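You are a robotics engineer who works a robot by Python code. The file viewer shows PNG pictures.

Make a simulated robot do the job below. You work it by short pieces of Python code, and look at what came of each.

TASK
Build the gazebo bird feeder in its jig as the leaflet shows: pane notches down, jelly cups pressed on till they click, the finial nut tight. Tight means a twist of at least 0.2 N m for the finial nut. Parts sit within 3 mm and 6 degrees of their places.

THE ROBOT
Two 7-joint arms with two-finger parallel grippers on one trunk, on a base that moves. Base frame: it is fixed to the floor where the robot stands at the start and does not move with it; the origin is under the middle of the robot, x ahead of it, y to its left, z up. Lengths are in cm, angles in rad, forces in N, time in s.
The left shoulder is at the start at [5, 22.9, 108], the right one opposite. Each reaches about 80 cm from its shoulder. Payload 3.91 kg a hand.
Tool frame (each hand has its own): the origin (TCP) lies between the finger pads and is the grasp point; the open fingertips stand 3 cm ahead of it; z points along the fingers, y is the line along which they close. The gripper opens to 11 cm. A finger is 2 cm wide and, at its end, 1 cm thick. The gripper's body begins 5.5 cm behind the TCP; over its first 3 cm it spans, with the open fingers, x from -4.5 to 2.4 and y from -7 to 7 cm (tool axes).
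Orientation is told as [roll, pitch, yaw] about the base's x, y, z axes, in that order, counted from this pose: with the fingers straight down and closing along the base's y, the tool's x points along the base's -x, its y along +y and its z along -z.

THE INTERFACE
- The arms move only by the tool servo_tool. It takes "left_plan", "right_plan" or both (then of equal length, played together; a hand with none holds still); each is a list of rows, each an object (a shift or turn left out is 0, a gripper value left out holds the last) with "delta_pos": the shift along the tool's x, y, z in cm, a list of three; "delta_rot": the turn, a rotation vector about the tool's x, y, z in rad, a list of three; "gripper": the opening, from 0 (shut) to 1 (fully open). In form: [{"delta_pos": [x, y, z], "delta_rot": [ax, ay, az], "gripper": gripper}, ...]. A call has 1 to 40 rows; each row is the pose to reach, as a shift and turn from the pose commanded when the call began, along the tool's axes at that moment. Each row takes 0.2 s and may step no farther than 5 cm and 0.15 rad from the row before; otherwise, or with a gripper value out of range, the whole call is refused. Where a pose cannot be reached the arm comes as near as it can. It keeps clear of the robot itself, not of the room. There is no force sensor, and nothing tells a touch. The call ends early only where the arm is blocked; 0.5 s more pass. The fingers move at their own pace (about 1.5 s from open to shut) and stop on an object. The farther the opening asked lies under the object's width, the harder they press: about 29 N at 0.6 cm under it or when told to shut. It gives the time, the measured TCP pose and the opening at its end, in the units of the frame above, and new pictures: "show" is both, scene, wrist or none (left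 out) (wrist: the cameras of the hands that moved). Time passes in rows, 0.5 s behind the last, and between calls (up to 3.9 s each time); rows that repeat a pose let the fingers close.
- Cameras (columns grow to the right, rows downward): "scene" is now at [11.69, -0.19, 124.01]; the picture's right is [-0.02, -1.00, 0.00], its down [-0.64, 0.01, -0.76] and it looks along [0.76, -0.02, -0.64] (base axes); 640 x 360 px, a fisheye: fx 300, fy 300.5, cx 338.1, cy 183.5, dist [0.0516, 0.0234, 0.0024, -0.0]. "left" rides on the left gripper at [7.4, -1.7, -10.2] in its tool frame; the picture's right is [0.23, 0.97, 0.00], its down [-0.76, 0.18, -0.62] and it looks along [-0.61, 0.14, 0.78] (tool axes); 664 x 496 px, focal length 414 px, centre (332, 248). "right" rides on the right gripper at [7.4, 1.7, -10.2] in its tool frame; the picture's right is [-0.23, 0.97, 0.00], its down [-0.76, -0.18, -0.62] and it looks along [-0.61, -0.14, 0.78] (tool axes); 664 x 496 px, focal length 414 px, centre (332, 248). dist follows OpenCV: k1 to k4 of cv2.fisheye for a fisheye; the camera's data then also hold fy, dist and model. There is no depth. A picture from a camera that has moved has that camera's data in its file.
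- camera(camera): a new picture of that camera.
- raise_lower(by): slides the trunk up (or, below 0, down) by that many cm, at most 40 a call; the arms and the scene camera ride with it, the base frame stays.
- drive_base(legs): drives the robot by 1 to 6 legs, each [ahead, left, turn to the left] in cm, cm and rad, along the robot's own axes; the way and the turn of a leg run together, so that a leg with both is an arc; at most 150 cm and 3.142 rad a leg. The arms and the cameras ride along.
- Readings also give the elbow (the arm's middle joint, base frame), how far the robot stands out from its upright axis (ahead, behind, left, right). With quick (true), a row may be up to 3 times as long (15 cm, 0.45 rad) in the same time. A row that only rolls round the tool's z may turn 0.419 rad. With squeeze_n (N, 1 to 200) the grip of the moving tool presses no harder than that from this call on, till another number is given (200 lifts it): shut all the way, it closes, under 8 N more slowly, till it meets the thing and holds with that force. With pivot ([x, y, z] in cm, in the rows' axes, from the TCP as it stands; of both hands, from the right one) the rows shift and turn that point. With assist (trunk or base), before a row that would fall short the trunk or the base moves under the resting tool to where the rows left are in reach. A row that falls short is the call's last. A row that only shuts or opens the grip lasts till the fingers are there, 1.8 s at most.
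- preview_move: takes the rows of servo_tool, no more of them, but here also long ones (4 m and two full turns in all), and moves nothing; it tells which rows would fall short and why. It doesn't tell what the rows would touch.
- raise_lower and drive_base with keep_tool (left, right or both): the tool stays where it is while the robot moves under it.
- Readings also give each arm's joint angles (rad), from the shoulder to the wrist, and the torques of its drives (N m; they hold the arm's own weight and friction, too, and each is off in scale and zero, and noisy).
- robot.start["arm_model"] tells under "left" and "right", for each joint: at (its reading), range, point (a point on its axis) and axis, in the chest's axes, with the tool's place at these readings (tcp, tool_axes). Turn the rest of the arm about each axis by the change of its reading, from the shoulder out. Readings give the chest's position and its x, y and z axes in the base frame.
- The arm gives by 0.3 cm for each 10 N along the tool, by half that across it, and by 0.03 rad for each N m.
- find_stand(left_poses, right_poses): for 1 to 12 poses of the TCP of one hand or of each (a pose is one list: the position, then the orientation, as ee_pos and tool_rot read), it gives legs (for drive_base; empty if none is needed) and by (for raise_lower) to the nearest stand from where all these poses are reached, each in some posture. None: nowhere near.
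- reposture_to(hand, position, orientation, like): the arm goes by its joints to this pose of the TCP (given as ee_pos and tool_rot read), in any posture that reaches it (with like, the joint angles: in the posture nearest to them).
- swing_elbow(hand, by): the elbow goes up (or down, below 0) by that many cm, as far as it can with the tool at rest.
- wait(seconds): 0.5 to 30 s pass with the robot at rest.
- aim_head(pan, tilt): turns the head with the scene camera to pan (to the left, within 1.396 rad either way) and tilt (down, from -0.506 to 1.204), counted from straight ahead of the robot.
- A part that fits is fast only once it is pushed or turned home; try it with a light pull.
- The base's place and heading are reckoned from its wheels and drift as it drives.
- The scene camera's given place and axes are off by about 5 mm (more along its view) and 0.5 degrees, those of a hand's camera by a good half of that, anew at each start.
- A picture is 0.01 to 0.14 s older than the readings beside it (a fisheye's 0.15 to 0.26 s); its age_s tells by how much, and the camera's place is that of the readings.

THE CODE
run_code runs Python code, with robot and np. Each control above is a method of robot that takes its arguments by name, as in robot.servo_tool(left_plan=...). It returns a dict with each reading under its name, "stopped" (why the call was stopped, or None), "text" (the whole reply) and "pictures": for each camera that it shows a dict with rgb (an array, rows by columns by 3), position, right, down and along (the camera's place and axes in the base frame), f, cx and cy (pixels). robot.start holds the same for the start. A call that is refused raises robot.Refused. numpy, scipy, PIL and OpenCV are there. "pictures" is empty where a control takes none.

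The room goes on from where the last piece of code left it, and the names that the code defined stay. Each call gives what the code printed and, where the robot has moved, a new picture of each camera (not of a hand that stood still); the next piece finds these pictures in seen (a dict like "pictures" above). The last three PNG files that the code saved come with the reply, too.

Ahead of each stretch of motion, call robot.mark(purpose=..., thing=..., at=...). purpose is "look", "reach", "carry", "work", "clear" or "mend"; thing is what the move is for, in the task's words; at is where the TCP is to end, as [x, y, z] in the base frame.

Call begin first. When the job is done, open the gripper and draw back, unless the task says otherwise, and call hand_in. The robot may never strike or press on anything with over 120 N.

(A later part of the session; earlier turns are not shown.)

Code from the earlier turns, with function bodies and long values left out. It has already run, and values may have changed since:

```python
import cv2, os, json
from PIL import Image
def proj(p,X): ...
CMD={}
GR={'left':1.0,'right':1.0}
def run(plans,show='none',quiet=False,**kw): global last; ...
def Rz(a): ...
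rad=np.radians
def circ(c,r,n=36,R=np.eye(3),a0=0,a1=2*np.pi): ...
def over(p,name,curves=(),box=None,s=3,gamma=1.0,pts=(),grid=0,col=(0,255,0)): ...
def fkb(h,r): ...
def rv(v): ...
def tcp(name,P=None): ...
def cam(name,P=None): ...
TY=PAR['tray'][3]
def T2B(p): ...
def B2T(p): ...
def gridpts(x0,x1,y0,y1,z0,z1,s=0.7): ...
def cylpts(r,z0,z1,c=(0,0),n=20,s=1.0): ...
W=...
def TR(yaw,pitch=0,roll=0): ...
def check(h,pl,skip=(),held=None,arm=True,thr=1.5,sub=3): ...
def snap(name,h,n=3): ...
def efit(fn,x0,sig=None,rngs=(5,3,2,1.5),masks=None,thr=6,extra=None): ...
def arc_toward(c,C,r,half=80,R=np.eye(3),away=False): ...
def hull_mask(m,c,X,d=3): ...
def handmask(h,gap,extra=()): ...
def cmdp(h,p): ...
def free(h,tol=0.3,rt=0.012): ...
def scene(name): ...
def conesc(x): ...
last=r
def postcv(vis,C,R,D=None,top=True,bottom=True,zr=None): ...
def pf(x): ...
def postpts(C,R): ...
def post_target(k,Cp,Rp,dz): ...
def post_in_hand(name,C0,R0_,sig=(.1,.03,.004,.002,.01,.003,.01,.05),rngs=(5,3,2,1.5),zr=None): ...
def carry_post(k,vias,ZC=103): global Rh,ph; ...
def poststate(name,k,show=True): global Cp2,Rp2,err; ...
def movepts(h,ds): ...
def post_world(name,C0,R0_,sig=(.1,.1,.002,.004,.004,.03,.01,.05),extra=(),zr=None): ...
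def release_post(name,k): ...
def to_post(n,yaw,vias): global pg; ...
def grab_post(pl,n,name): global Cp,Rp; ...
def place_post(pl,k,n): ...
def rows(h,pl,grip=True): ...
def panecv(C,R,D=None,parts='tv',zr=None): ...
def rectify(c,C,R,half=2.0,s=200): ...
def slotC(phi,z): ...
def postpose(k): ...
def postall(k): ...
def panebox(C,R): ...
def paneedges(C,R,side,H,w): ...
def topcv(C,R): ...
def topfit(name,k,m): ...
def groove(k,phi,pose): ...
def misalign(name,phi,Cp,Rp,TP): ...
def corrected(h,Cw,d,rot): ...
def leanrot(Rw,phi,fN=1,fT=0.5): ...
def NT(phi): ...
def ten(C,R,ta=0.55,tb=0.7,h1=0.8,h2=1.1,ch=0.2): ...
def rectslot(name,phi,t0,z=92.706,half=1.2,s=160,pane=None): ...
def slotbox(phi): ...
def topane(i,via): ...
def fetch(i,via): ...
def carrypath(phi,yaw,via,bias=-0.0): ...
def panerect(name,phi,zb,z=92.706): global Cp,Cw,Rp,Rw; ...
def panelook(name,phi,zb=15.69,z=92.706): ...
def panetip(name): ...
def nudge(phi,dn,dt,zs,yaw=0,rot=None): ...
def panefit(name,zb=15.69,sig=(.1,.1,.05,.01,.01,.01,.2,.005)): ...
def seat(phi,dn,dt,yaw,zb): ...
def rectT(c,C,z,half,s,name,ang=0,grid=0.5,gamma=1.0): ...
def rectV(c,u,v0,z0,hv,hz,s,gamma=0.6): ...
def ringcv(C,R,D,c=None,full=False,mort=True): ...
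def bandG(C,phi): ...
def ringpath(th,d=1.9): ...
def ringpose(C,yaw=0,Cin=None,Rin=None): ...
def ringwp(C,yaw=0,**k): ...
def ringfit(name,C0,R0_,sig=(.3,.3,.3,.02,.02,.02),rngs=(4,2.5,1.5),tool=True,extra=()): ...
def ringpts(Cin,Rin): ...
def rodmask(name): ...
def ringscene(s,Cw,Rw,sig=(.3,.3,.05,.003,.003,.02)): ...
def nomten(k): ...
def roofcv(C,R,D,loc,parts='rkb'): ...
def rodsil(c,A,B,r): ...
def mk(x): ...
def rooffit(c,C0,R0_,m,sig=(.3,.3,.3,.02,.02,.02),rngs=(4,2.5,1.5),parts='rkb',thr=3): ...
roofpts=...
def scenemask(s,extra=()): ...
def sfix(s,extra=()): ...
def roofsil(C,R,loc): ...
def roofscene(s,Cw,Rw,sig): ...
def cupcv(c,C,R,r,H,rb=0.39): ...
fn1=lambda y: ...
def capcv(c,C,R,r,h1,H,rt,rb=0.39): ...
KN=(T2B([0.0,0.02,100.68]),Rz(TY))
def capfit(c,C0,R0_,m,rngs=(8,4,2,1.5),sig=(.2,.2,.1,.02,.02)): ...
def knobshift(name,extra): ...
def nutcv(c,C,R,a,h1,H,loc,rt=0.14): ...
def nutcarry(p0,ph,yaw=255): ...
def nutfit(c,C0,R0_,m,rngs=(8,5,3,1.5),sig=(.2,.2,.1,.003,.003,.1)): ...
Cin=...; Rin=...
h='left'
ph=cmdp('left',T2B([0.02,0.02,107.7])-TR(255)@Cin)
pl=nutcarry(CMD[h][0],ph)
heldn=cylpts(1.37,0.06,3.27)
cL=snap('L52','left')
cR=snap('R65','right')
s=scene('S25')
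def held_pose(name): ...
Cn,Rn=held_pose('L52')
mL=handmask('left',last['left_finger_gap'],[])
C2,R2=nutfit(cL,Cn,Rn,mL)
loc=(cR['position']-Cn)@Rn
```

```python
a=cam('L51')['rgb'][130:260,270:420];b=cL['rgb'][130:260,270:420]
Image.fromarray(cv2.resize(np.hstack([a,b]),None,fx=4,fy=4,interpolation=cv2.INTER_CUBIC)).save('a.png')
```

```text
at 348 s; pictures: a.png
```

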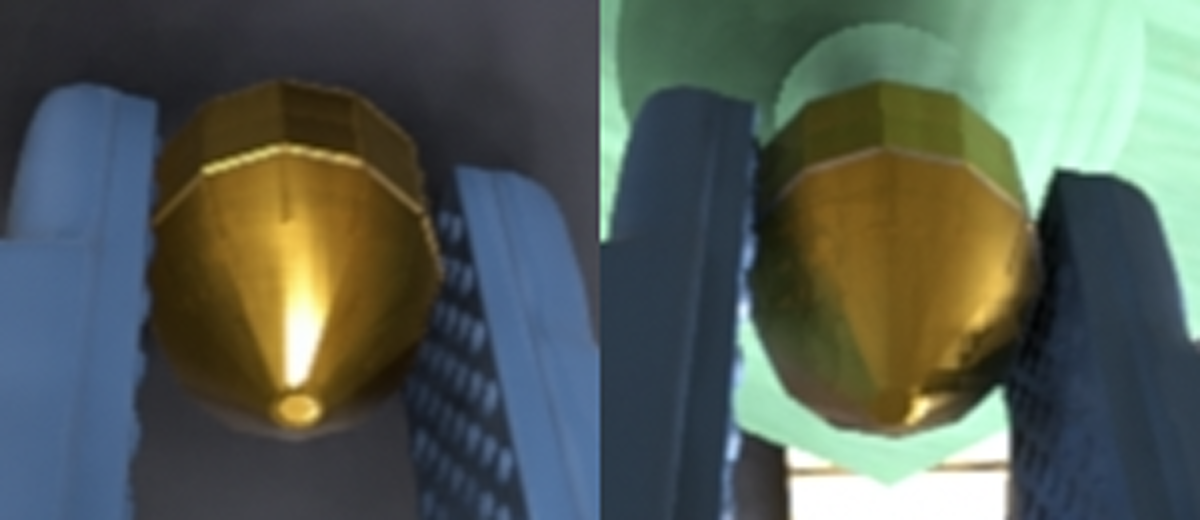

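```python
# cap + rod in right camera
A0=T2B([0.02,0.025,105.95]);B0=T2B([0.02,0.025,106.75])
fn=lambda x:[(cR,rodsil(cR,A0+Rz(TY)@[x[0],0,0],B0+Rz(TY)@[x[0],0,0],x[1]))]
xr=efit(fn,[0.1,0.29],[.3,.05],(3,2,1.5),None,thr=4);print('rod',xr)
Cc=T2B([0.02,0.02,103.66])
fn=lambda x:[(cR,capcv(cR,Cc+Rz(TY)@x[:3],np.eye(3),2.9,1.0,2.2,1.1))]
xc=efit(fn,np.zeros(3),[.3,.1,.3],(4,2,1.5),None,thr=4);print('cap R',xc);cvcap=fn(xc)[0][1]
mLn=handmask('left',last['left_finger_gap'],[cylpts(1.4,0.0,3.1)])
fn=lambda x:[(cL,capcv(cL,Cc+Rz(TY)@x[:3],np.eye(3),2.9,1.0,2.2,1.1))]
xl=efit(fn,np.zeros(3),[.3,.3,.02],(4,2,1.5),[mLn],thr=4);print('cap L',xl);cvcapL=fn(xl)[0][1]
# nut both
pL,RL=tcp('L52')
mR=np.zeros((496,664),np.uint8)
for k in(1,-1):
    g=last['left_finger_gap']/2
    X=gridpts(-1,1,*sorted((k*g,k*(g+1))),-1,3,3)@RL.T+pL
    if k==-1 or True:
        print(k,proj(cR,X).mean(0))
cv2.fillPoly(mR,[np.array([(340,0),(349,52),(380,55),(380,0)],np.int32)],1)
locL=(cL['position']-Cn)@Rn;locR=(cR['position']-Cn)@Rn
def mk(x): return Cn+Rz(TY)@x[:3],Rn@rv(x[3:6])
fn=lambda x:[(cL,nutcv(cL,*mk(x),x[6],x[7],x[8],locL)),(cR,nutcv(cR,*mk(x),x[6],x[7],x[8],locR)[:-1])]
x=efit(fn,[0,0.1,0.25,0,0,0,1.32,1.4,3.2],[.3,.3,.3,.005,.005,.1,.05,.3,.3],(5,3,2,1.5),[mL,mR],thr=3);print(x.round(3),efit.sd.round(3))
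Cn2,Rn2=mk(x);print(B2T(Cn2),(Cn2-pL)@RL)
over(cL,'a.png',list(fn(x)[0][1])+list(cvcapL),box=(230,30,450,270),s=4,gamma=0.7)
over(cR,'b.png',list(fn(x)[1][1])+list(cvcap),box=(270,0,430,150),s=6,gamma=0.6)
```

```text
efit n 10 inl 1.00 med 0.10
rod [0.07  0.275]
efit n 65 inl 0.54 med 0.64
cap R [-0.084  0.758 -0.567]
efit n 146 inl 0.52 med 0.66
cap L [ 0.041  0.005 -0.001]
1 [356.522  10.491]
-1 [300.176  19.083]
efit n 83 inl 0.78 med 0.24
[ 0.001  0.201  0.35  -0.039  0.002  0.017  1.3    1.223  3.171] [0.011 0.017 0.023 0.008 0.007 0.026 0.015 0.019 0.048]
[  0.132   0.16  108.04 ] [0.222 0.011 2.917]
a.png box (230, 30) s 4
b.png box (270, 0) s 6
at 348 s; pictures: a.png, b.png
```

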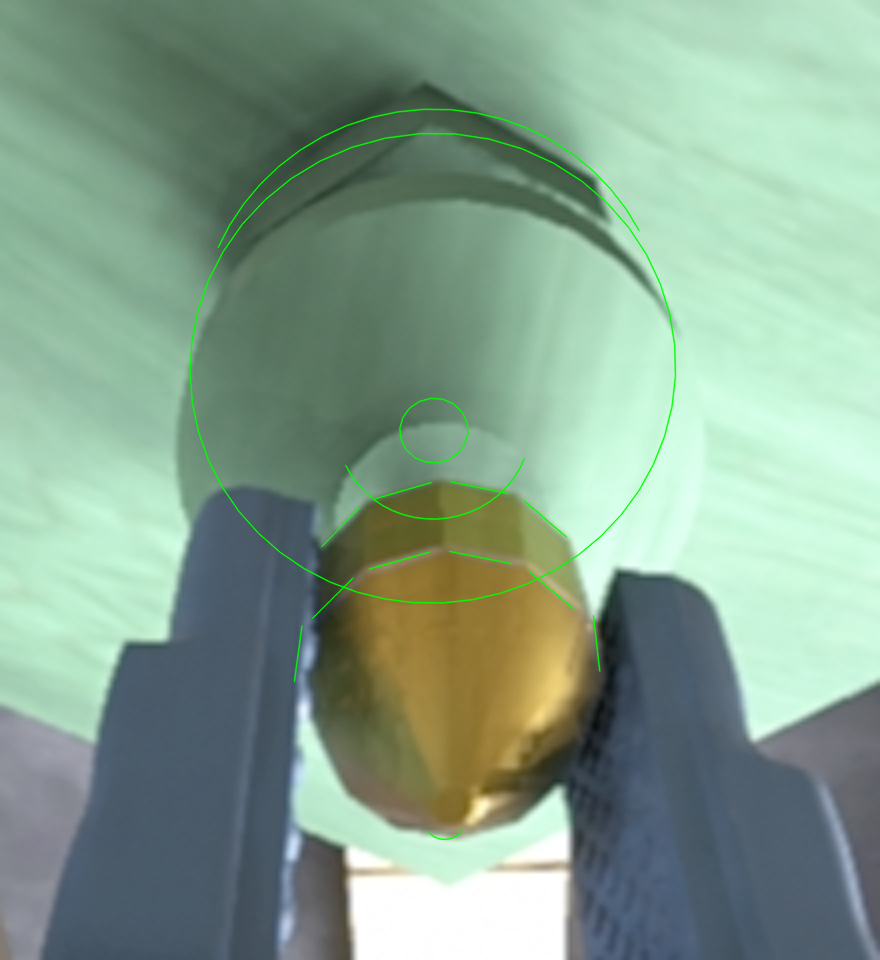

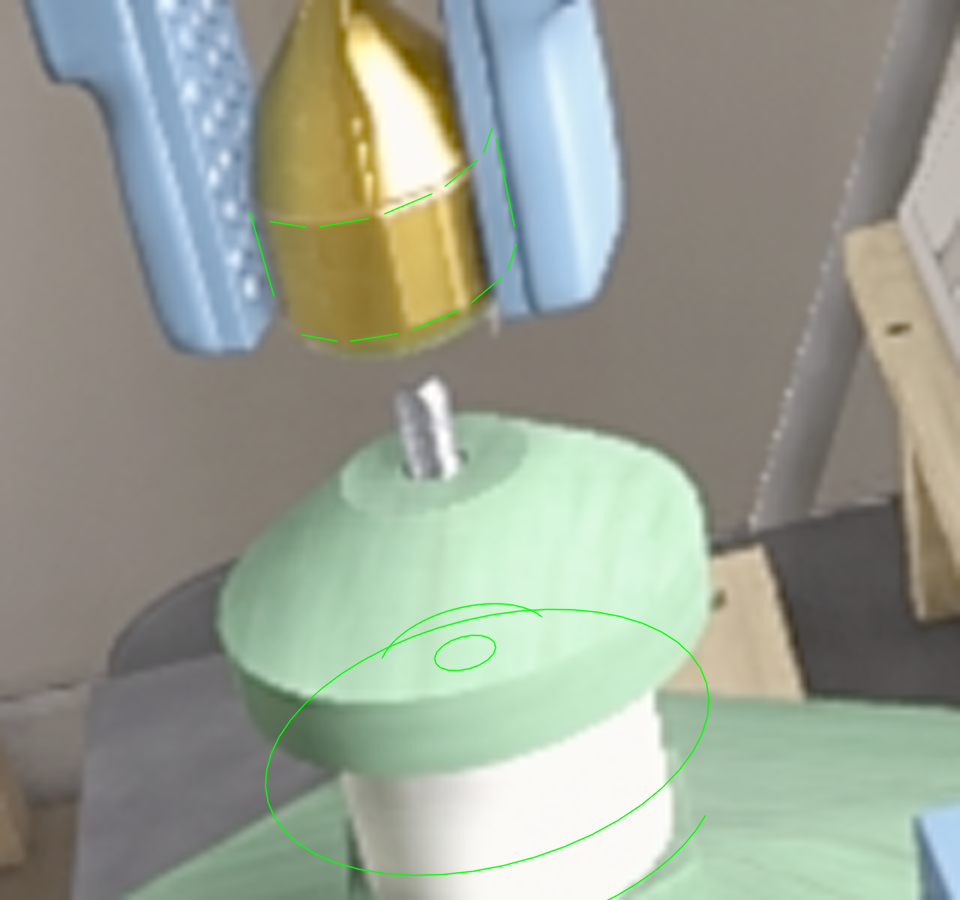

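```python
Cc=T2B([0.02,0.02,105.87])
fn=lambda x:[(cR,capcv(cR,Cc+Rz(TY)@x[:3],np.eye(3),2.9,1.0,2.2,1.1))]
xc=efit(fn,np.zeros(3),[.3,.03,.3],(4,2,1.5),None,thr=4);print('cap R',xc);cvcap=fn(xc)[0][1]
def capL(C):
    B=C-[0,0,2.2]
    return [circ(B+[0,0,1.0],2.9,48),arc_toward(cL,B,2.9,60,np.eye(3)),circ(C,1.1,24)]
fn=lambda x:[(cL,capL(Cc+Rz(TY)@x[:3]))]
xl=efit(fn,np.zeros(3),[.3,.3,.1],(4,2,1.5),[mLn],thr=4);print('cap L',xl,efit.sd);cvcapL=fn(xl)[0][1]
def mk(x): return Cn+Rz(TY)@x[:3],Rn@rv(x[3:6])
def fn(x):
    C,R=mk(x)
    return [(cL,nutcv(cL,C+Rz(TY)@xl,R,x[6],x[7],x[8],locL)),(cR,nutcv(cR,C+Rz(TY)@xc,R,x[6],x[7],x[8],locR)[:-1])]
x=efit(fn,[-0.1,0.1,0.25,0,0,0,1.32,1.35,3.2],[.3,.3,.3,.001,.001,.1,.03,.3,.3],(4,3,2,1.5),[mL,mR],thr=3);print(x.round(3),efit.sd.round(3))
Cn2,Rn2=mk(x);print(B2T(Cn2),(Cn2+Rz(TY)@xl-pL)@RL)
over(cL,'a.png',list(fn(x)[0][1])+list(cvcapL),box=(260,60,420,250),s=5,gamma=0.7)
over(cR,'b.png',list(fn(x)[1][1])+list(cvcap),box=(270,0,430,150),s=6,gamma=0.6)
```

```text
efit n 160 inl 0.86 med 0.18
cap R [0.087 0.001 0.079]
efit n 204 inl 0.94 med 0.21
cap L [ 0.093 -0.075 -0.064] [0.003 0.007 0.022]
efit n 83 inl 0.95 med 0.16
[-0.089  0.168  0.251  0.    -0.     0.016  1.317  1.198  3.293] [0.008 0.012 0.018 0.001 0.001 0.022 0.014 0.013 0.031]
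[  0.041   0.127 107.94 ] [0.117 0.043 3.079]
a.png box (260, 60) s 5
b.png box (270, 0) s 6
at 348 s; pictures: a.png, b.png
```

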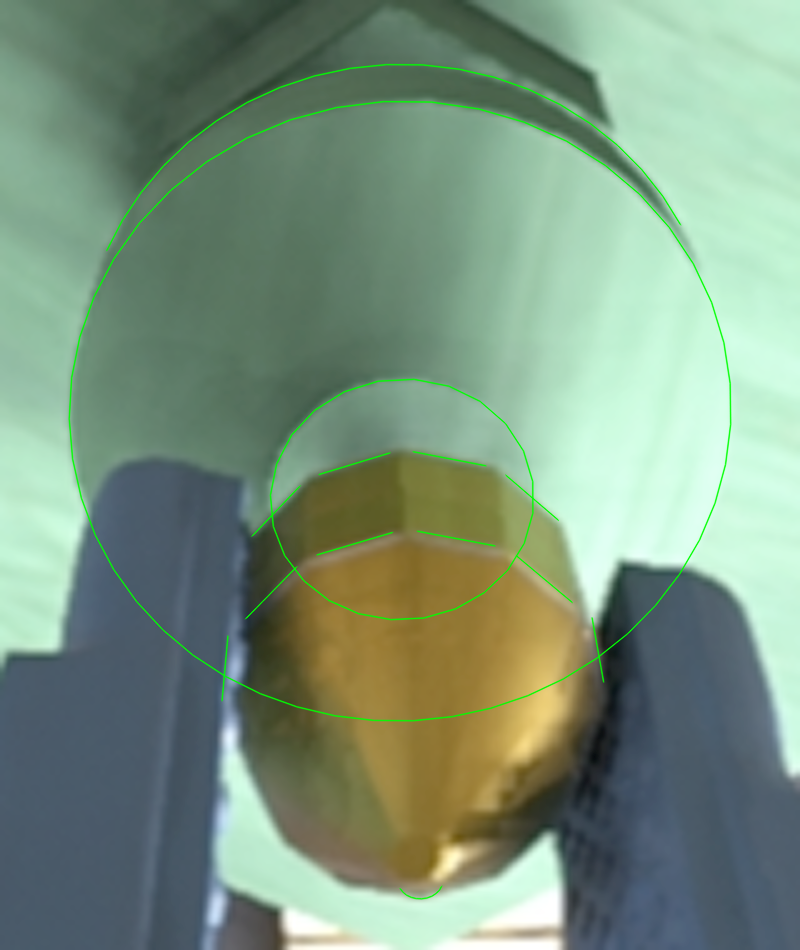

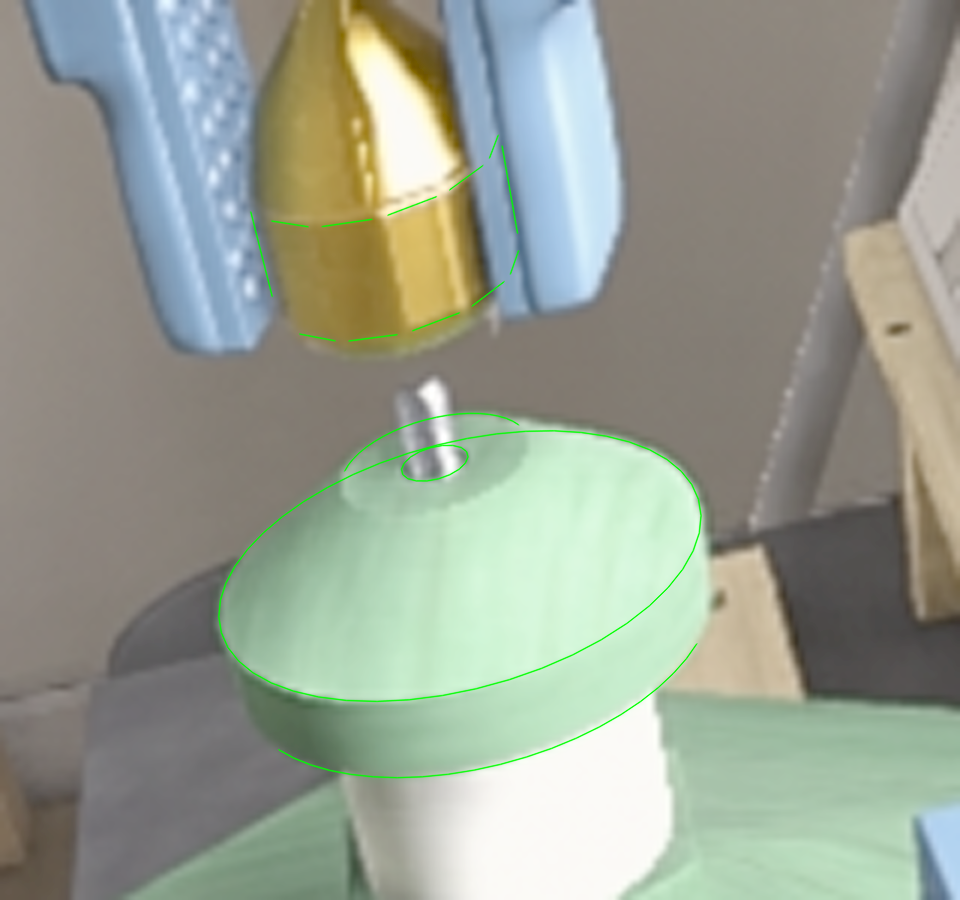

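```python
s2=sfix(s,[roofpts(*KN)])
print(type(s2))
sc=s2 if isinstance(s2,dict) else s2[0]
locS=(sc['position']-Cn)@Rn
g=last['left_finger_gap']/2
fing=[]
for k in(1,-1):
    for xx in(-1,1): fing.append(np.array([[xx,k*g,3],[xx,k*g,0.8]])@RL.T+pL-Rz(TY)@xl)
    for xx in(-1,1): fing.append(np.array([[xx,k*(g+1),3],[xx,k*(g+1),0.8]])@RL.T+pL-Rz(TY)@xl)
over(sc,'a.png',list(nutcv(sc,Cn2,Rn2,1.32,1.2,3.3,locS))+list(capcv(sc,Cc,np.eye(3),2.9,1.0,2.2,1.1))+fing,box=(305,65,375,145),s=12,gamma=0.55)
over(sc,'b.png',[],box=(305,65,375,145),s=12,gamma=0.55)
```

```text
efit n 112 inl 0.96 med 0.17
scene fix [-0.024 -0.024 -0.267  0.    -0.    -0.   ]
<class 'dict'>
a.png box (305, 65) s 12
b.png box (305, 65) s 12
at 348 s; pictures: a.png, b.png
```

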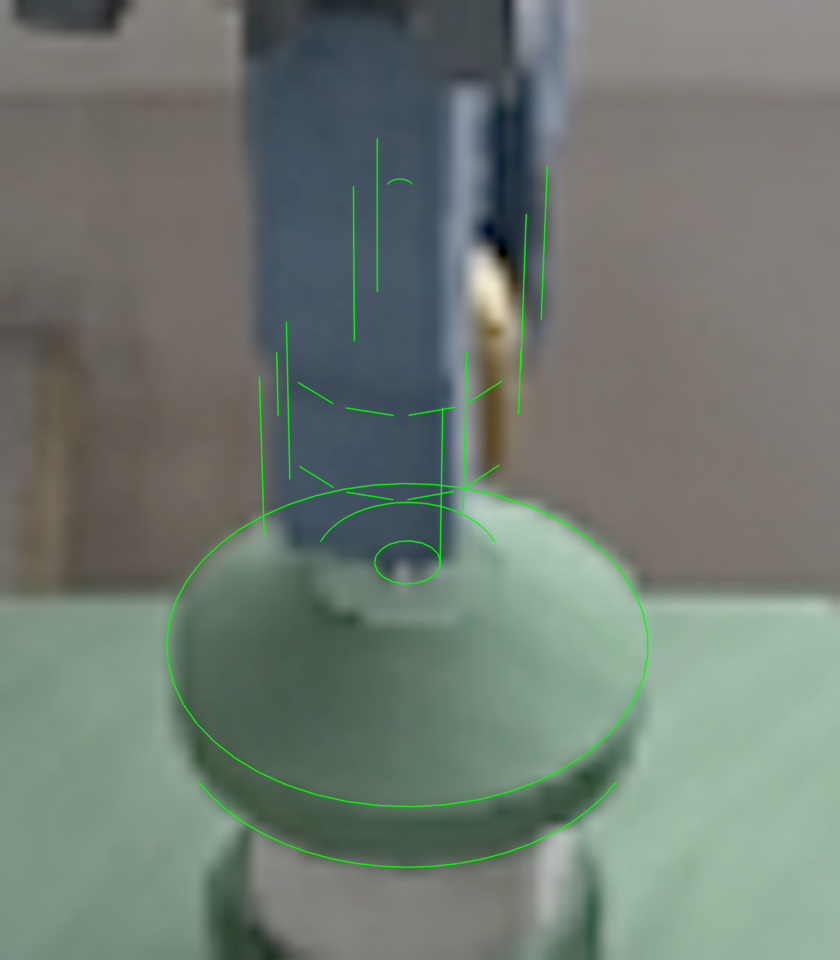

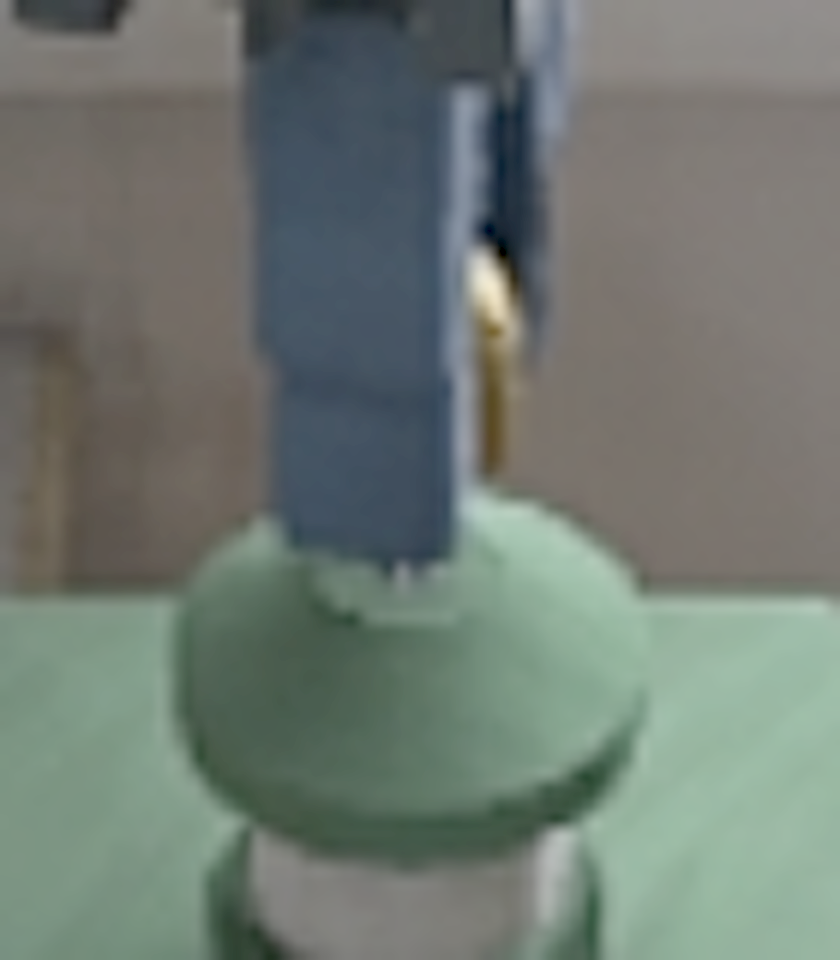

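```python
Cin=(Cn2+Rz(TY)@xl-pL)@RL; Rin=RL.T@Rn2
p0,R0=CMD[h]
Rfix=rv(-0.7*np.array([0.0045,0.0045,0]))
p1=p0+Rz(TY)@np.array([-0.035,-0.10,0])
# level the hand about the nut's bottom
Cw=p1+R0@Cin
p1=Cw+Rfix@(p1-Cw);R1=Rfix@R0
pl=[(p1+[0,0,-0.3],R1,0.0),(p1+[0,0,-0.6],R1,0.0),(p1+[0,0,-0.85],R1,0.0),(p1+[0,0,-1.05],R1,0.0)]
robot.mark(purpose='carry',thing='finial nut',at=pl[-1][0].round(1).tolist())
run({h:pl});free(h)
def nutR(name,guess):
    cR=snap(name,'right')
    fn=lambda x:[(cR,capcv(cR,Cc+Rz(TY)@x[:3],np.eye(3),2.9,1.0,2.2,1.1)[::3])]
    xc_=efit(fn,xc.copy(),[.3,.03,.3],(3,2,1.5),None,thr=4);print('cap R',xc_.round(3))
    return cR,xc_
cR,xc1=nutR('R66',None)
cL=snap('L53','left')
over(cR,'b.png',[],box=(270,0,430,150),s=6,gamma=0.6)
```

```text
t 348.6 stopped: None chest [26.51, -9.65, 121.1]
  left [ 69.77  -5.06 109.91] [ 0.005 -0.001 -1.727] gap 2.65 err [ 0.08 -0.08  0.07] [ 0.001 -0.002 -0.005]
     q [1.758, 0.241, -1.552, 1.583, -1.393, 1.627, 2.651] tau [9.31, -0.56, 8.0, -1.42, -0.21, 0.02, 0.31]
free [ 0.12 -0.18  0.04] 0.0044
R66 {'cam': [-0.01, -19.04, 110.63], 'meas': [-0.04, -18.95, 110.68], 'fk': [0.08, -19.11, 110.77], 'cmd': [0.0, -19.0, 110.6]} {'cam': [0.0015, -0.0, 0.0023], 'meas': [0.0008, -0.0009, -0.0006], 'fk': [0.0025, -0.0017, 0.0019]}
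efit n 130 inl 0.85 med 0.23
cap R [ 0.091 -0.004  0.077]
L53 {'cam': [-0.05, -0.19, 109.91], 'meas': [-0.07, -0.22, 109.91], 'fk': [0.08, -0.31, 110.0], 'cmd': [-0.14, -0.13, 109.84]} {'cam': [-0.0019, -0.0007, -0.0044], 'meas': [0.0014, -0.0016, -0.0048], 'fk': [0.0007, -0.003, -0.0031]}
b.png box (270, 0) s 6
at 349 s; pictures: scene, left, b.png
```

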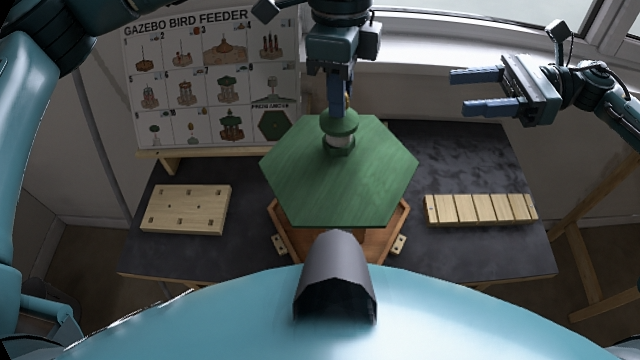

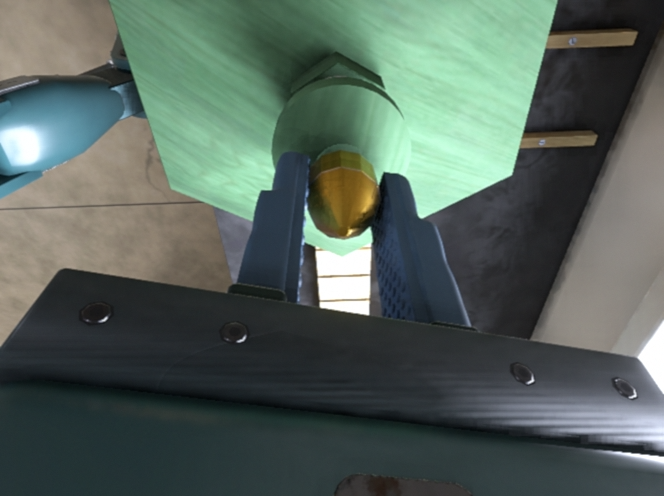

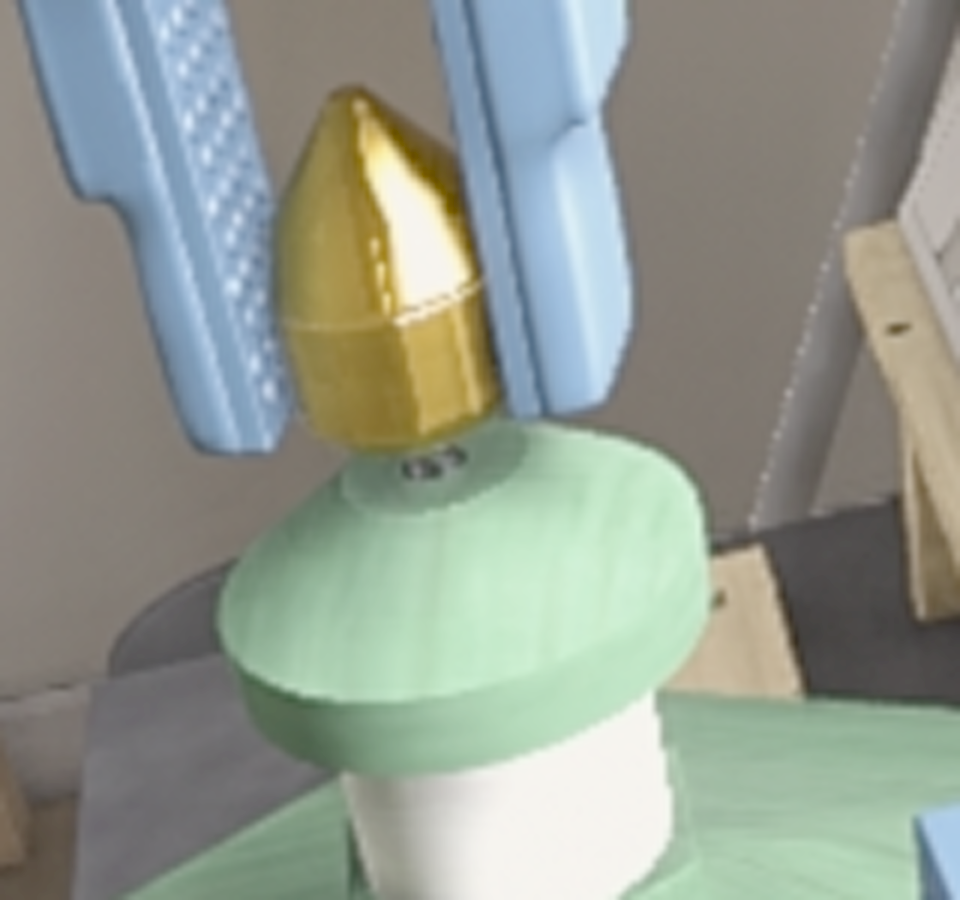

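```python
def fingermaskR(cR,pL,RL,gap):
    m=np.zeros((496,664),np.uint8);g=gap/2
    for k in(1,-1):
        X=gridpts(-1,1,*sorted((k*g,k*(g+1))),-1,3,3)@RL.T+pL
        cen=X.mean(0);nutc=pL+RL@[0,0,1]
        if np.linalg.norm(cen-cR['position'])<np.linalg.norm(nutc-cR['position'])+0.3: hull_mask(m,cR,X)
    return m
def nutrel(nL,nR,C0=None,R0_=None,sz=.3,show=True):
    cL=cam(nL);cR=cam(nR);pL,RL=tcp(nL);gap=last['left_finger_gap']
    C0=pL+RL@Cin if C0 is None else C0;R0_=RL@Rin if R0_ is None else R0_
    mLn=handmask('left',gap,[cylpts(1.4,0.0,3.2)]);mL=handmask('left',gap,[])
    def capL(C):
        B=C-[0,0,2.2];return [circ(B+[0,0,1.0],2.9,48),arc_toward(cL,B,2.9,60,np.eye(3))]
    fn=lambda x:[(cL,capL(Cc+Rz(TY)@x[:3]))]
    xl=efit(fn,np.zeros(3),[.3,.3,.05],(4,2,1.5),[mLn],thr=4);cvL=fn(xl)[0][1]
    mR=fingermaskR(cR,pL,RL,gap);mRn=mR.copy();hull_mask(mRn,cR,cylpts(1.45,0,3.2)@RL.T+pL)
    for k in(1,-1): hull_mask(mRn,cR,gridpts(-1,1,*sorted((k*gap/2,k*(gap/2+1))),-1,3,3)@RL.T+pL)
    fn=lambda x:[(cR,capcv(cR,Cc+Rz(TY)@x[:3],np.eye(3),2.9,1.0,2.2,1.1)[::3])]
    xr=efit(fn,xc.copy(),[.3,.03,.3],(3,2,1.5),[mRn],thr=4);cvR=fn(xr)[0][1]
    C0=C0-Rz(TY)@xl
    locL=(cL['position']-C0)@R0_;locR=(cR['position']-C0)@R0_
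    mk=lambda x:(C0+Rz(TY)@x[:3],R0_@rv(x[3:6]))
    def fn(x):
        C,R=mk(x)
        return [(cL,nutcv(cL,C+Rz(TY)@xl,R,1.317,1.2,3.29,locL)[:-1]),(cR,nutcv(cR,C+Rz(TY)@xr,R,1.317,1.2,3.29,locR)[:-1])]
    x=efit(fn,np.zeros(6),[.3,.3,sz,.002,.002,.1],(3,2,1.5),[mL,mR],thr=3);C,R=mk(x)
    print('capL',xl.round(3),'capR',xr.round(3),'dx',x.round(3),'\nnut at',B2T(C).round(3),'in hand',((C+Rz(TY)@xl-pL)@RL).round(3))
    if show:
        over(cL,'a.png',list(fn(x)[0][1])+cvL,box=(260,60,420,250),s=5,gamma=0.7)
        over(cR,'b.png',list(fn(x)[1][1])+cvR,box=(280,0,420,140),s=6,gamma=0.6)
    nutrel.xl=xl
    return C,R
Cn3,Rn3=nutrel('L53','R66')
```

```text
efit n 177 inl 0.92 med 0.22
efit n 110 inl 0.93 med 0.17
efit n 75 inl 0.80 med 0.24
capL [ 0.089 -0.14  -0.007] capR [0.091 0.004 0.069] dx [-0.02   0.005  0.017  0.    -0.     0.004] 
nut at [ -0.038  -0.004 106.885] in hand [0.116 0.023 3.062]
a.png box (260, 60) s 5
b.png box (280, 0) s 6
at 349 s; pictures: a.png, b.png
```

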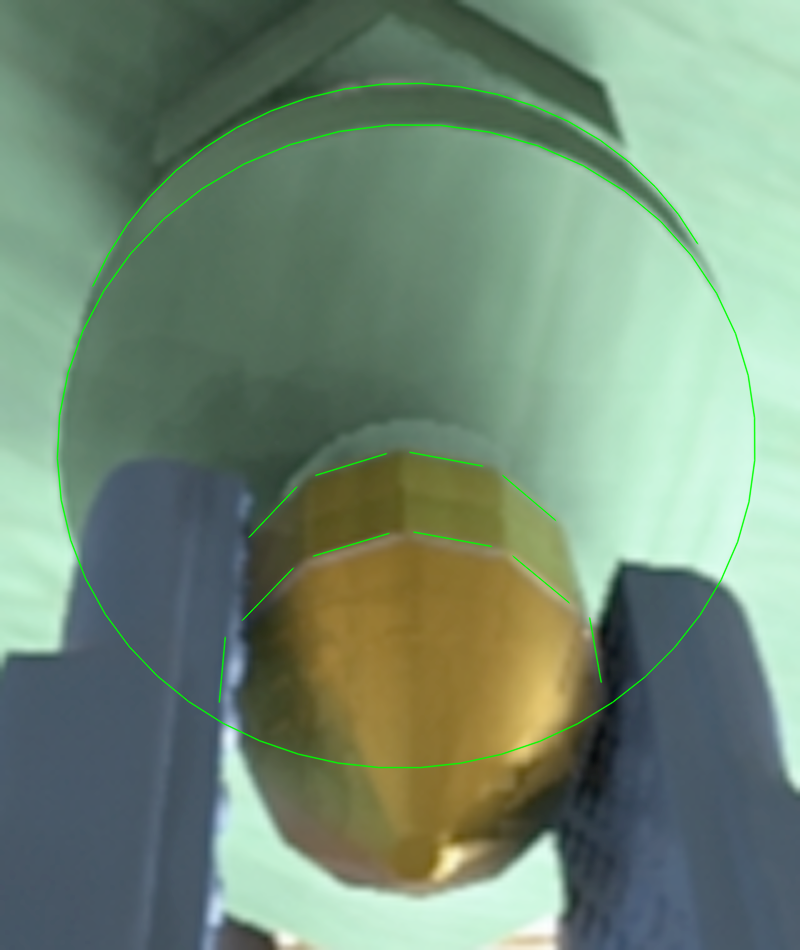

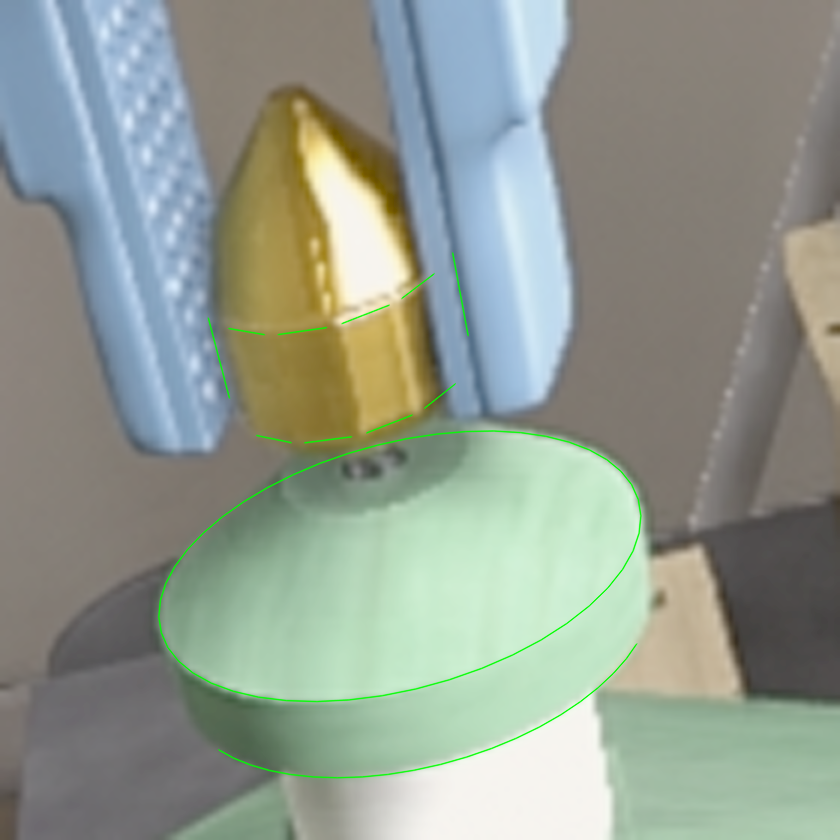

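```python
p0,R0=CMD[h]
d=Rz(TY)@np.array([0.035,0.02,0])
pl=[(p0+d+[0,0,-0.15],R0,0.0),(p0+d+[0,0,-0.3],R0,0.0)]
robot.mark(purpose='carry',thing='finial nut',at=pl[-1][0].round(1).tolist())
run({h:pl});free(h)
cR=snap('R67','right');cL=snap('L54','left')
Cn4,Rn4=nutrel('L54','R67')
```

```text
t 349.4 stopped: None chest [26.51, -9.67, 121.1]
  left [ 69.9   -4.89 109.62] [ 0.003 -0.003 -1.727] gap 2.65 err [0.18 0.06 0.08] [-0.     0.001 -0.005]
     q [1.752, 0.243, -1.555, 1.581, -1.396, 1.621, 2.648] tau [9.06, 0.09, 7.34, -1.42, -0.35, 0.53, 0.32]
free [ 0.21 -0.1   0.04] 0.003
R67 {'cam': [-0.01, -19.05, 110.64], 'meas': [-0.06, -18.97, 110.68], 'fk': [0.08, -19.13, 110.77], 'cmd': [0.0, -19.0, 110.6]} {'cam': [0.0017, -0.0001, 0.0022], 'meas': [0.0008, -0.0009, -0.0006], 'fk': [0.0027, -0.0017, 0.0019]}
L54 {'cam': [-0.03, -0.11, 109.8], 'meas': [0.08, -0.07, 109.62], 'fk': [0.19, -0.29, 109.7], 'cmd': [-0.11, -0.11, 109.54]} {'cam': [-0.0025, -0.0002, -0.0035], 'meas': [-0.0003, 0.0006, -0.0049], 'fk': [-0.0024, -0.0009, -0.0015]}
efit n 183 inl 0.87 med 0.23
efit n 106 inl 0.95 med 0.19
efit n 75 inl 0.77 med 0.25
capL [ 0.113 -0.049  0.021] capR [0.099 0.004 0.063] dx [-0.012 -0.004 -0.01   0.    -0.001 -0.003] 
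nut at [  0.035  -0.027 106.598] in hand [0.11  0.032 3.089]
a.png box (260, 60) s 5
b.png box (280, 0) s 6
at 349 s; pictures: scene, a.png, b.png
```

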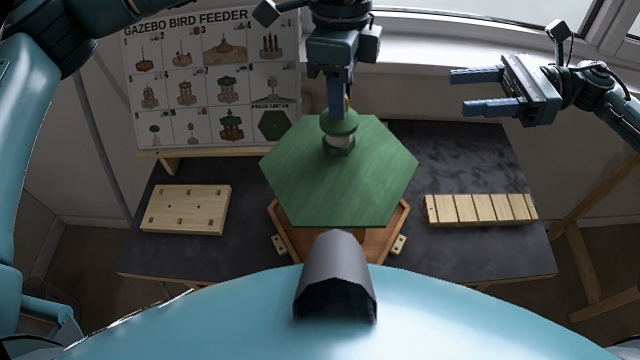

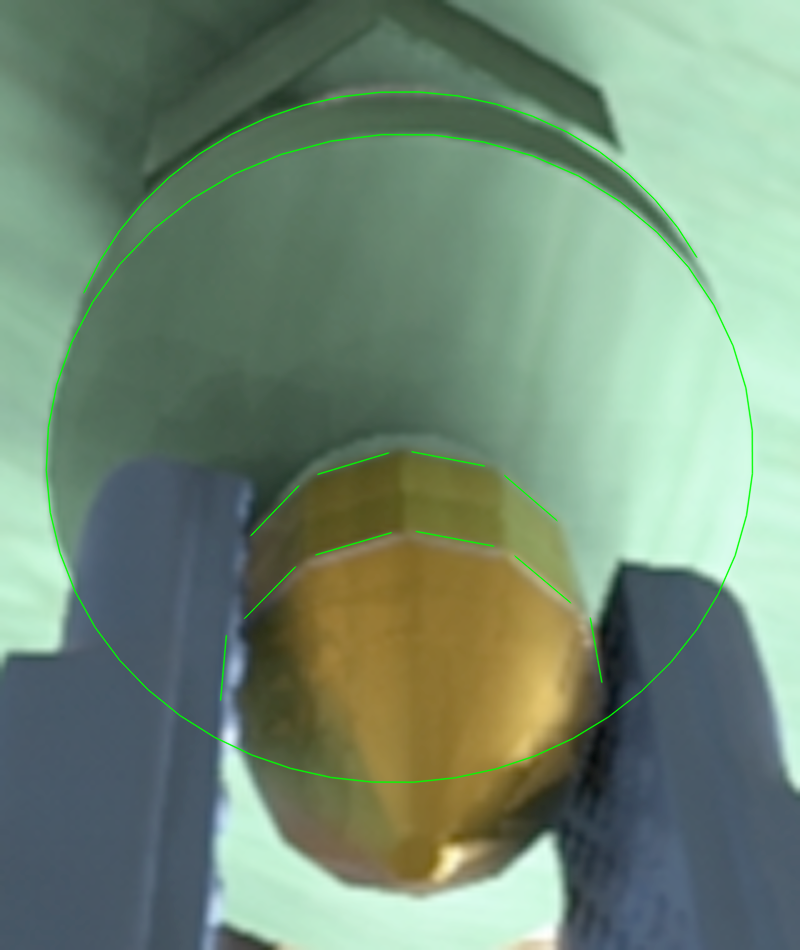

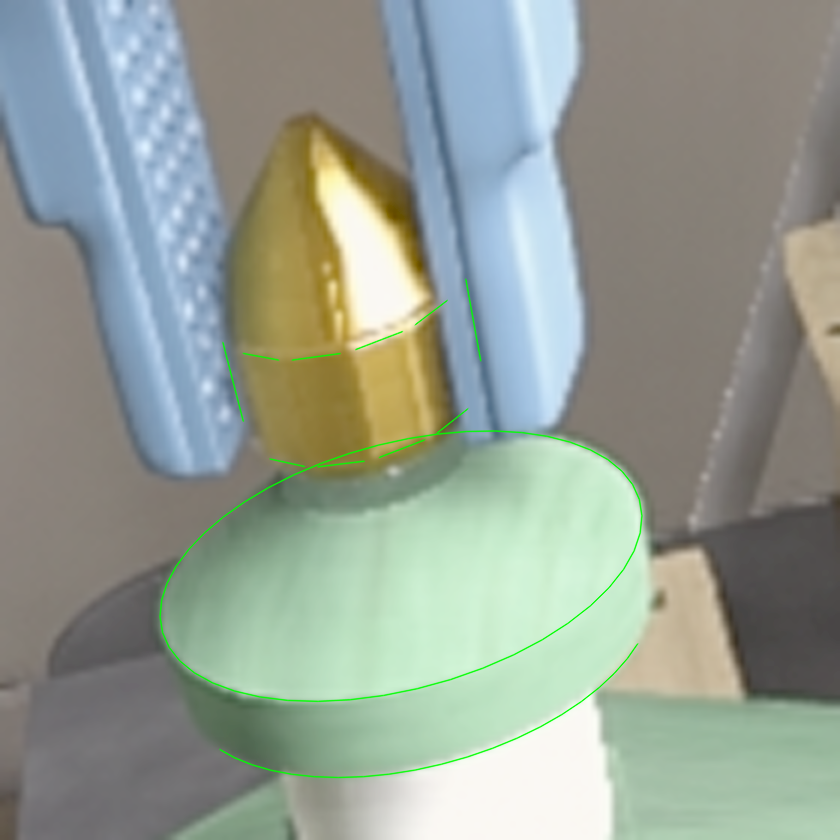

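```python
p0,R0=CMD[h]
pl=[(p0+[0,0,-0.15],R0,0.0)]
robot.mark(purpose='work',thing='finial nut',at=pl[-1][0].round(1).tolist())
run({h:pl});free(h)
cR=snap('R68','right');cL=snap('L55','left')
Cn5,Rn5=nutrel('L55','R68')
```

```text
t 349.8 stopped: None chest [26.51, -9.68, 121.1]
  left [ 69.9   -4.89 109.62] [ 0.003 -0.003 -1.727] gap 2.65 err [0.18 0.06 0.23] [-0.     0.001 -0.005]
     q [1.752, 0.241, -1.555, 1.581, -1.396, 1.623, 2.648] tau [8.36, -1.39, 6.63, -1.69, -0.33, 0.15, 0.32]
free [ 0.18 -0.12  0.19] 0.0035
R68 {'cam': [-0.02, -19.06, 110.64], 'meas': [-0.06, -18.98, 110.68], 'fk': [0.08, -19.14, 110.77], 'cmd': [0.0, -19.0, 110.6]} {'cam': [0.0017, -0.0002, 0.0023], 'meas': [0.0009, -0.0009, 0.0014], 'fk': [0.0028, -0.0018, 0.0019]}
L55 {'cam': [-0.02, -0.12, 109.81], 'meas': [0.08, -0.07, 109.62], 'fk': [0.14, -0.34, 109.7], 'cmd': [-0.11, -0.11, 109.39]} {'cam': [-0.0019, -0.0, -0.0032], 'meas': [-0.0003, 0.0006, -0.0049], 'fk': [-0.0002, -0.0003, -0.0035]}
efit n 184 inl 0.89 med 0.24
efit n 107 inl 0.93 med 0.17
efit n 73 inl 0.79 med 0.33
capL [ 0.098 -0.06   0.027] capR [0.078 0.007 0.081] dx [-0.028 -0.003 -0.004  0.    -0.001  0.025] 
nut at [  0.019  -0.028 106.598] in hand [0.107 0.017 3.083]
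a.png box (260, 60) s 5
b.png box (280, 0) s 6
at 350 s; pictures: scene, a.png, b.png
```

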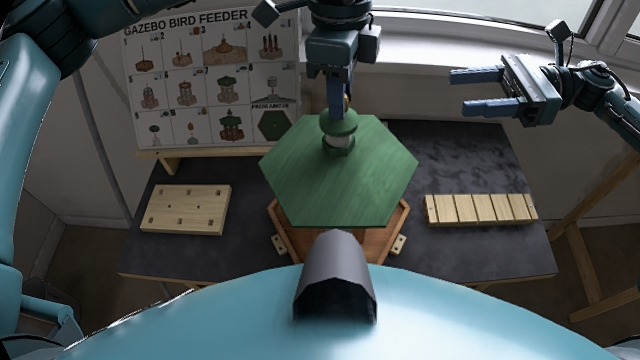

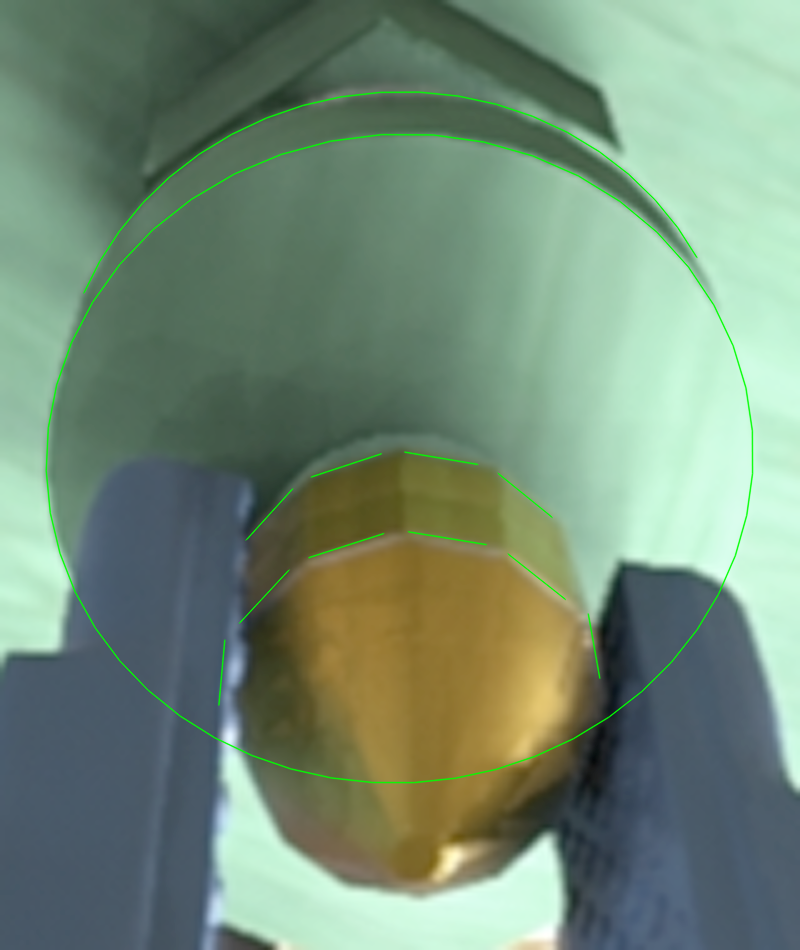

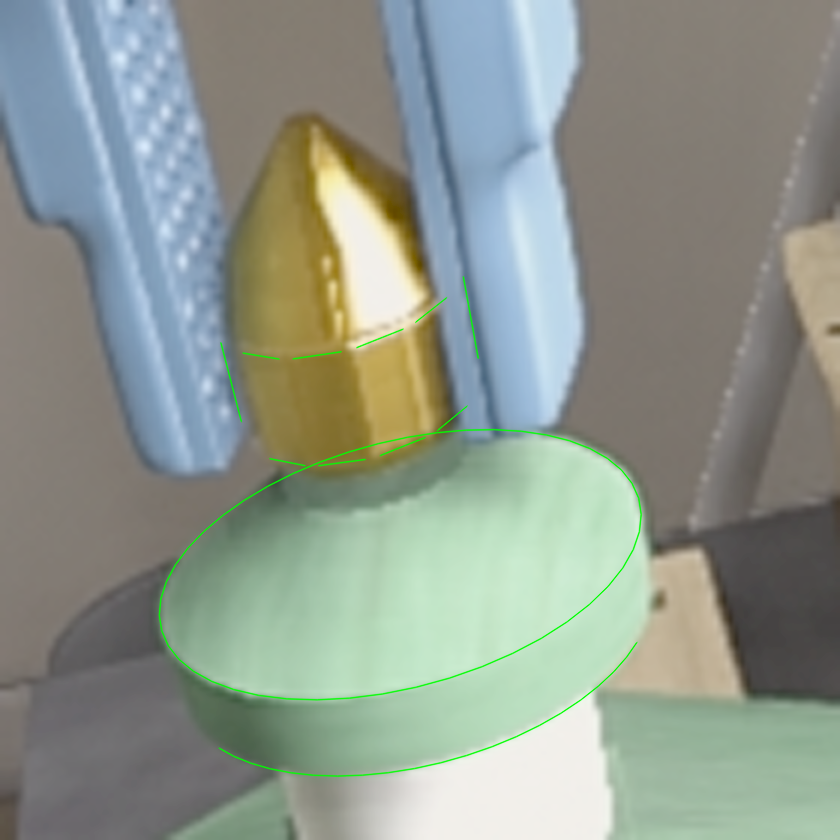

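```python
Cin=np.array([0.11,0.03,3.08])
def yawof(R):
    x=Rz(-TY)@(-R[:,0]);return np.degrees(np.arctan2(x[1],x[0]))
def turn(deg,dz,step=0.28,g=None,axis=None,start=None,ease=True):
    """clockwise from above by deg about the nut axis, sinking dz"""
    p0,R0=start or CMD[h];g=GR[h] if g is None else g
    Cw=p0+R0@(Cin if axis is None else axis);n=int(np.ceil(abs(rad(deg))/step));o=[]
    for i in range(1,n+1):
        f=i/n;D=rv(R0[:,2]*rad(deg)*f)
        o.append((Cw+D@(p0-Cw)+[0,0,-dz*f],D@R0,g))
    return o
print(yawof(CMD[h][1]),CMD[h][1][:,2], fkb(h,last)[1][:,2])
pl=turn(120,0.04)
robot.mark(purpose='work',thing='finial nut',at=pl[-1][0].round(1).tolist())
try:
    run({h:pl});STEP=0.28
except robot.Refused as e:
    print('refused',e);STEP=0.145;pl=turn(120,0.04,STEP);run({h:pl})
free(h)
cR=snap('R69','right');cL=snap('L56','left')
Cn6,Rn6=nutrel('L56','R69')
```

```text
-105.00027133597627 [ 0.003 -0.003 -1.   ] [ 0.003 -0.003 -1.   ]
t 351.9 stopped: None chest [26.24, -9.45, 120.98]
  left [ 69.75  -4.72 109.59] [0.005 0.006 2.464] gap 2.65 err [0.05 0.04 0.24] [-0.005  0.002 -0.003]
     q [1.679, 0.246, -1.468, 1.588, -1.463, 1.693, 0.564] tau [8.23, -1.19, 6.11, -1.42, -0.64, -0.1, 0.24]
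free [-0.03  0.02  0.13] 0.0015
R69 {'cam': [-0.07, -19.04, 110.66], 'meas': [-0.1, -18.95, 110.7], 'fk': [-0.16, -18.88, 110.68], 'cmd': [0.0, -19.0, 110.6]} {'cam': [0.0016, -0.0008, 0.0023], 'meas': [0.0059, -0.0009, 0.0025], 'fk': [0.0027, -0.0024, 0.0019]}
L56 {'cam': [0.04, 0.23, 109.6], 'meas': [-0.05, 0.12, 109.59], 'fk': [-0.11, 0.21, 109.51], 'cmd': [-0.11, 0.09, 109.35]} {'cam': [-0.0015, -0.0002, -0.0008], 'meas': [-0.0045, 0.0016, -0.0027], 'fk': [-0.0008, 0.0008, -0.001]}
efit n 185 inl 0.91 med 0.21
efit n 111 inl 0.93 med 0.18
efit n 70 inl 0.80 med 0.25
capL [ 0.015  0.058 -0.019] capR [0.016 0.016 0.106] dx [ 0.013  0.008 -0.002  0.001  0.001 -0.007] 
nut at [  0.02    0.019 106.506] in hand [0.114 0.015 3.082]
a.png box (260, 60) s 5
b.png box (280, 0) s 6
at 352 s; pictures: scene, left, a.png, b.png
```

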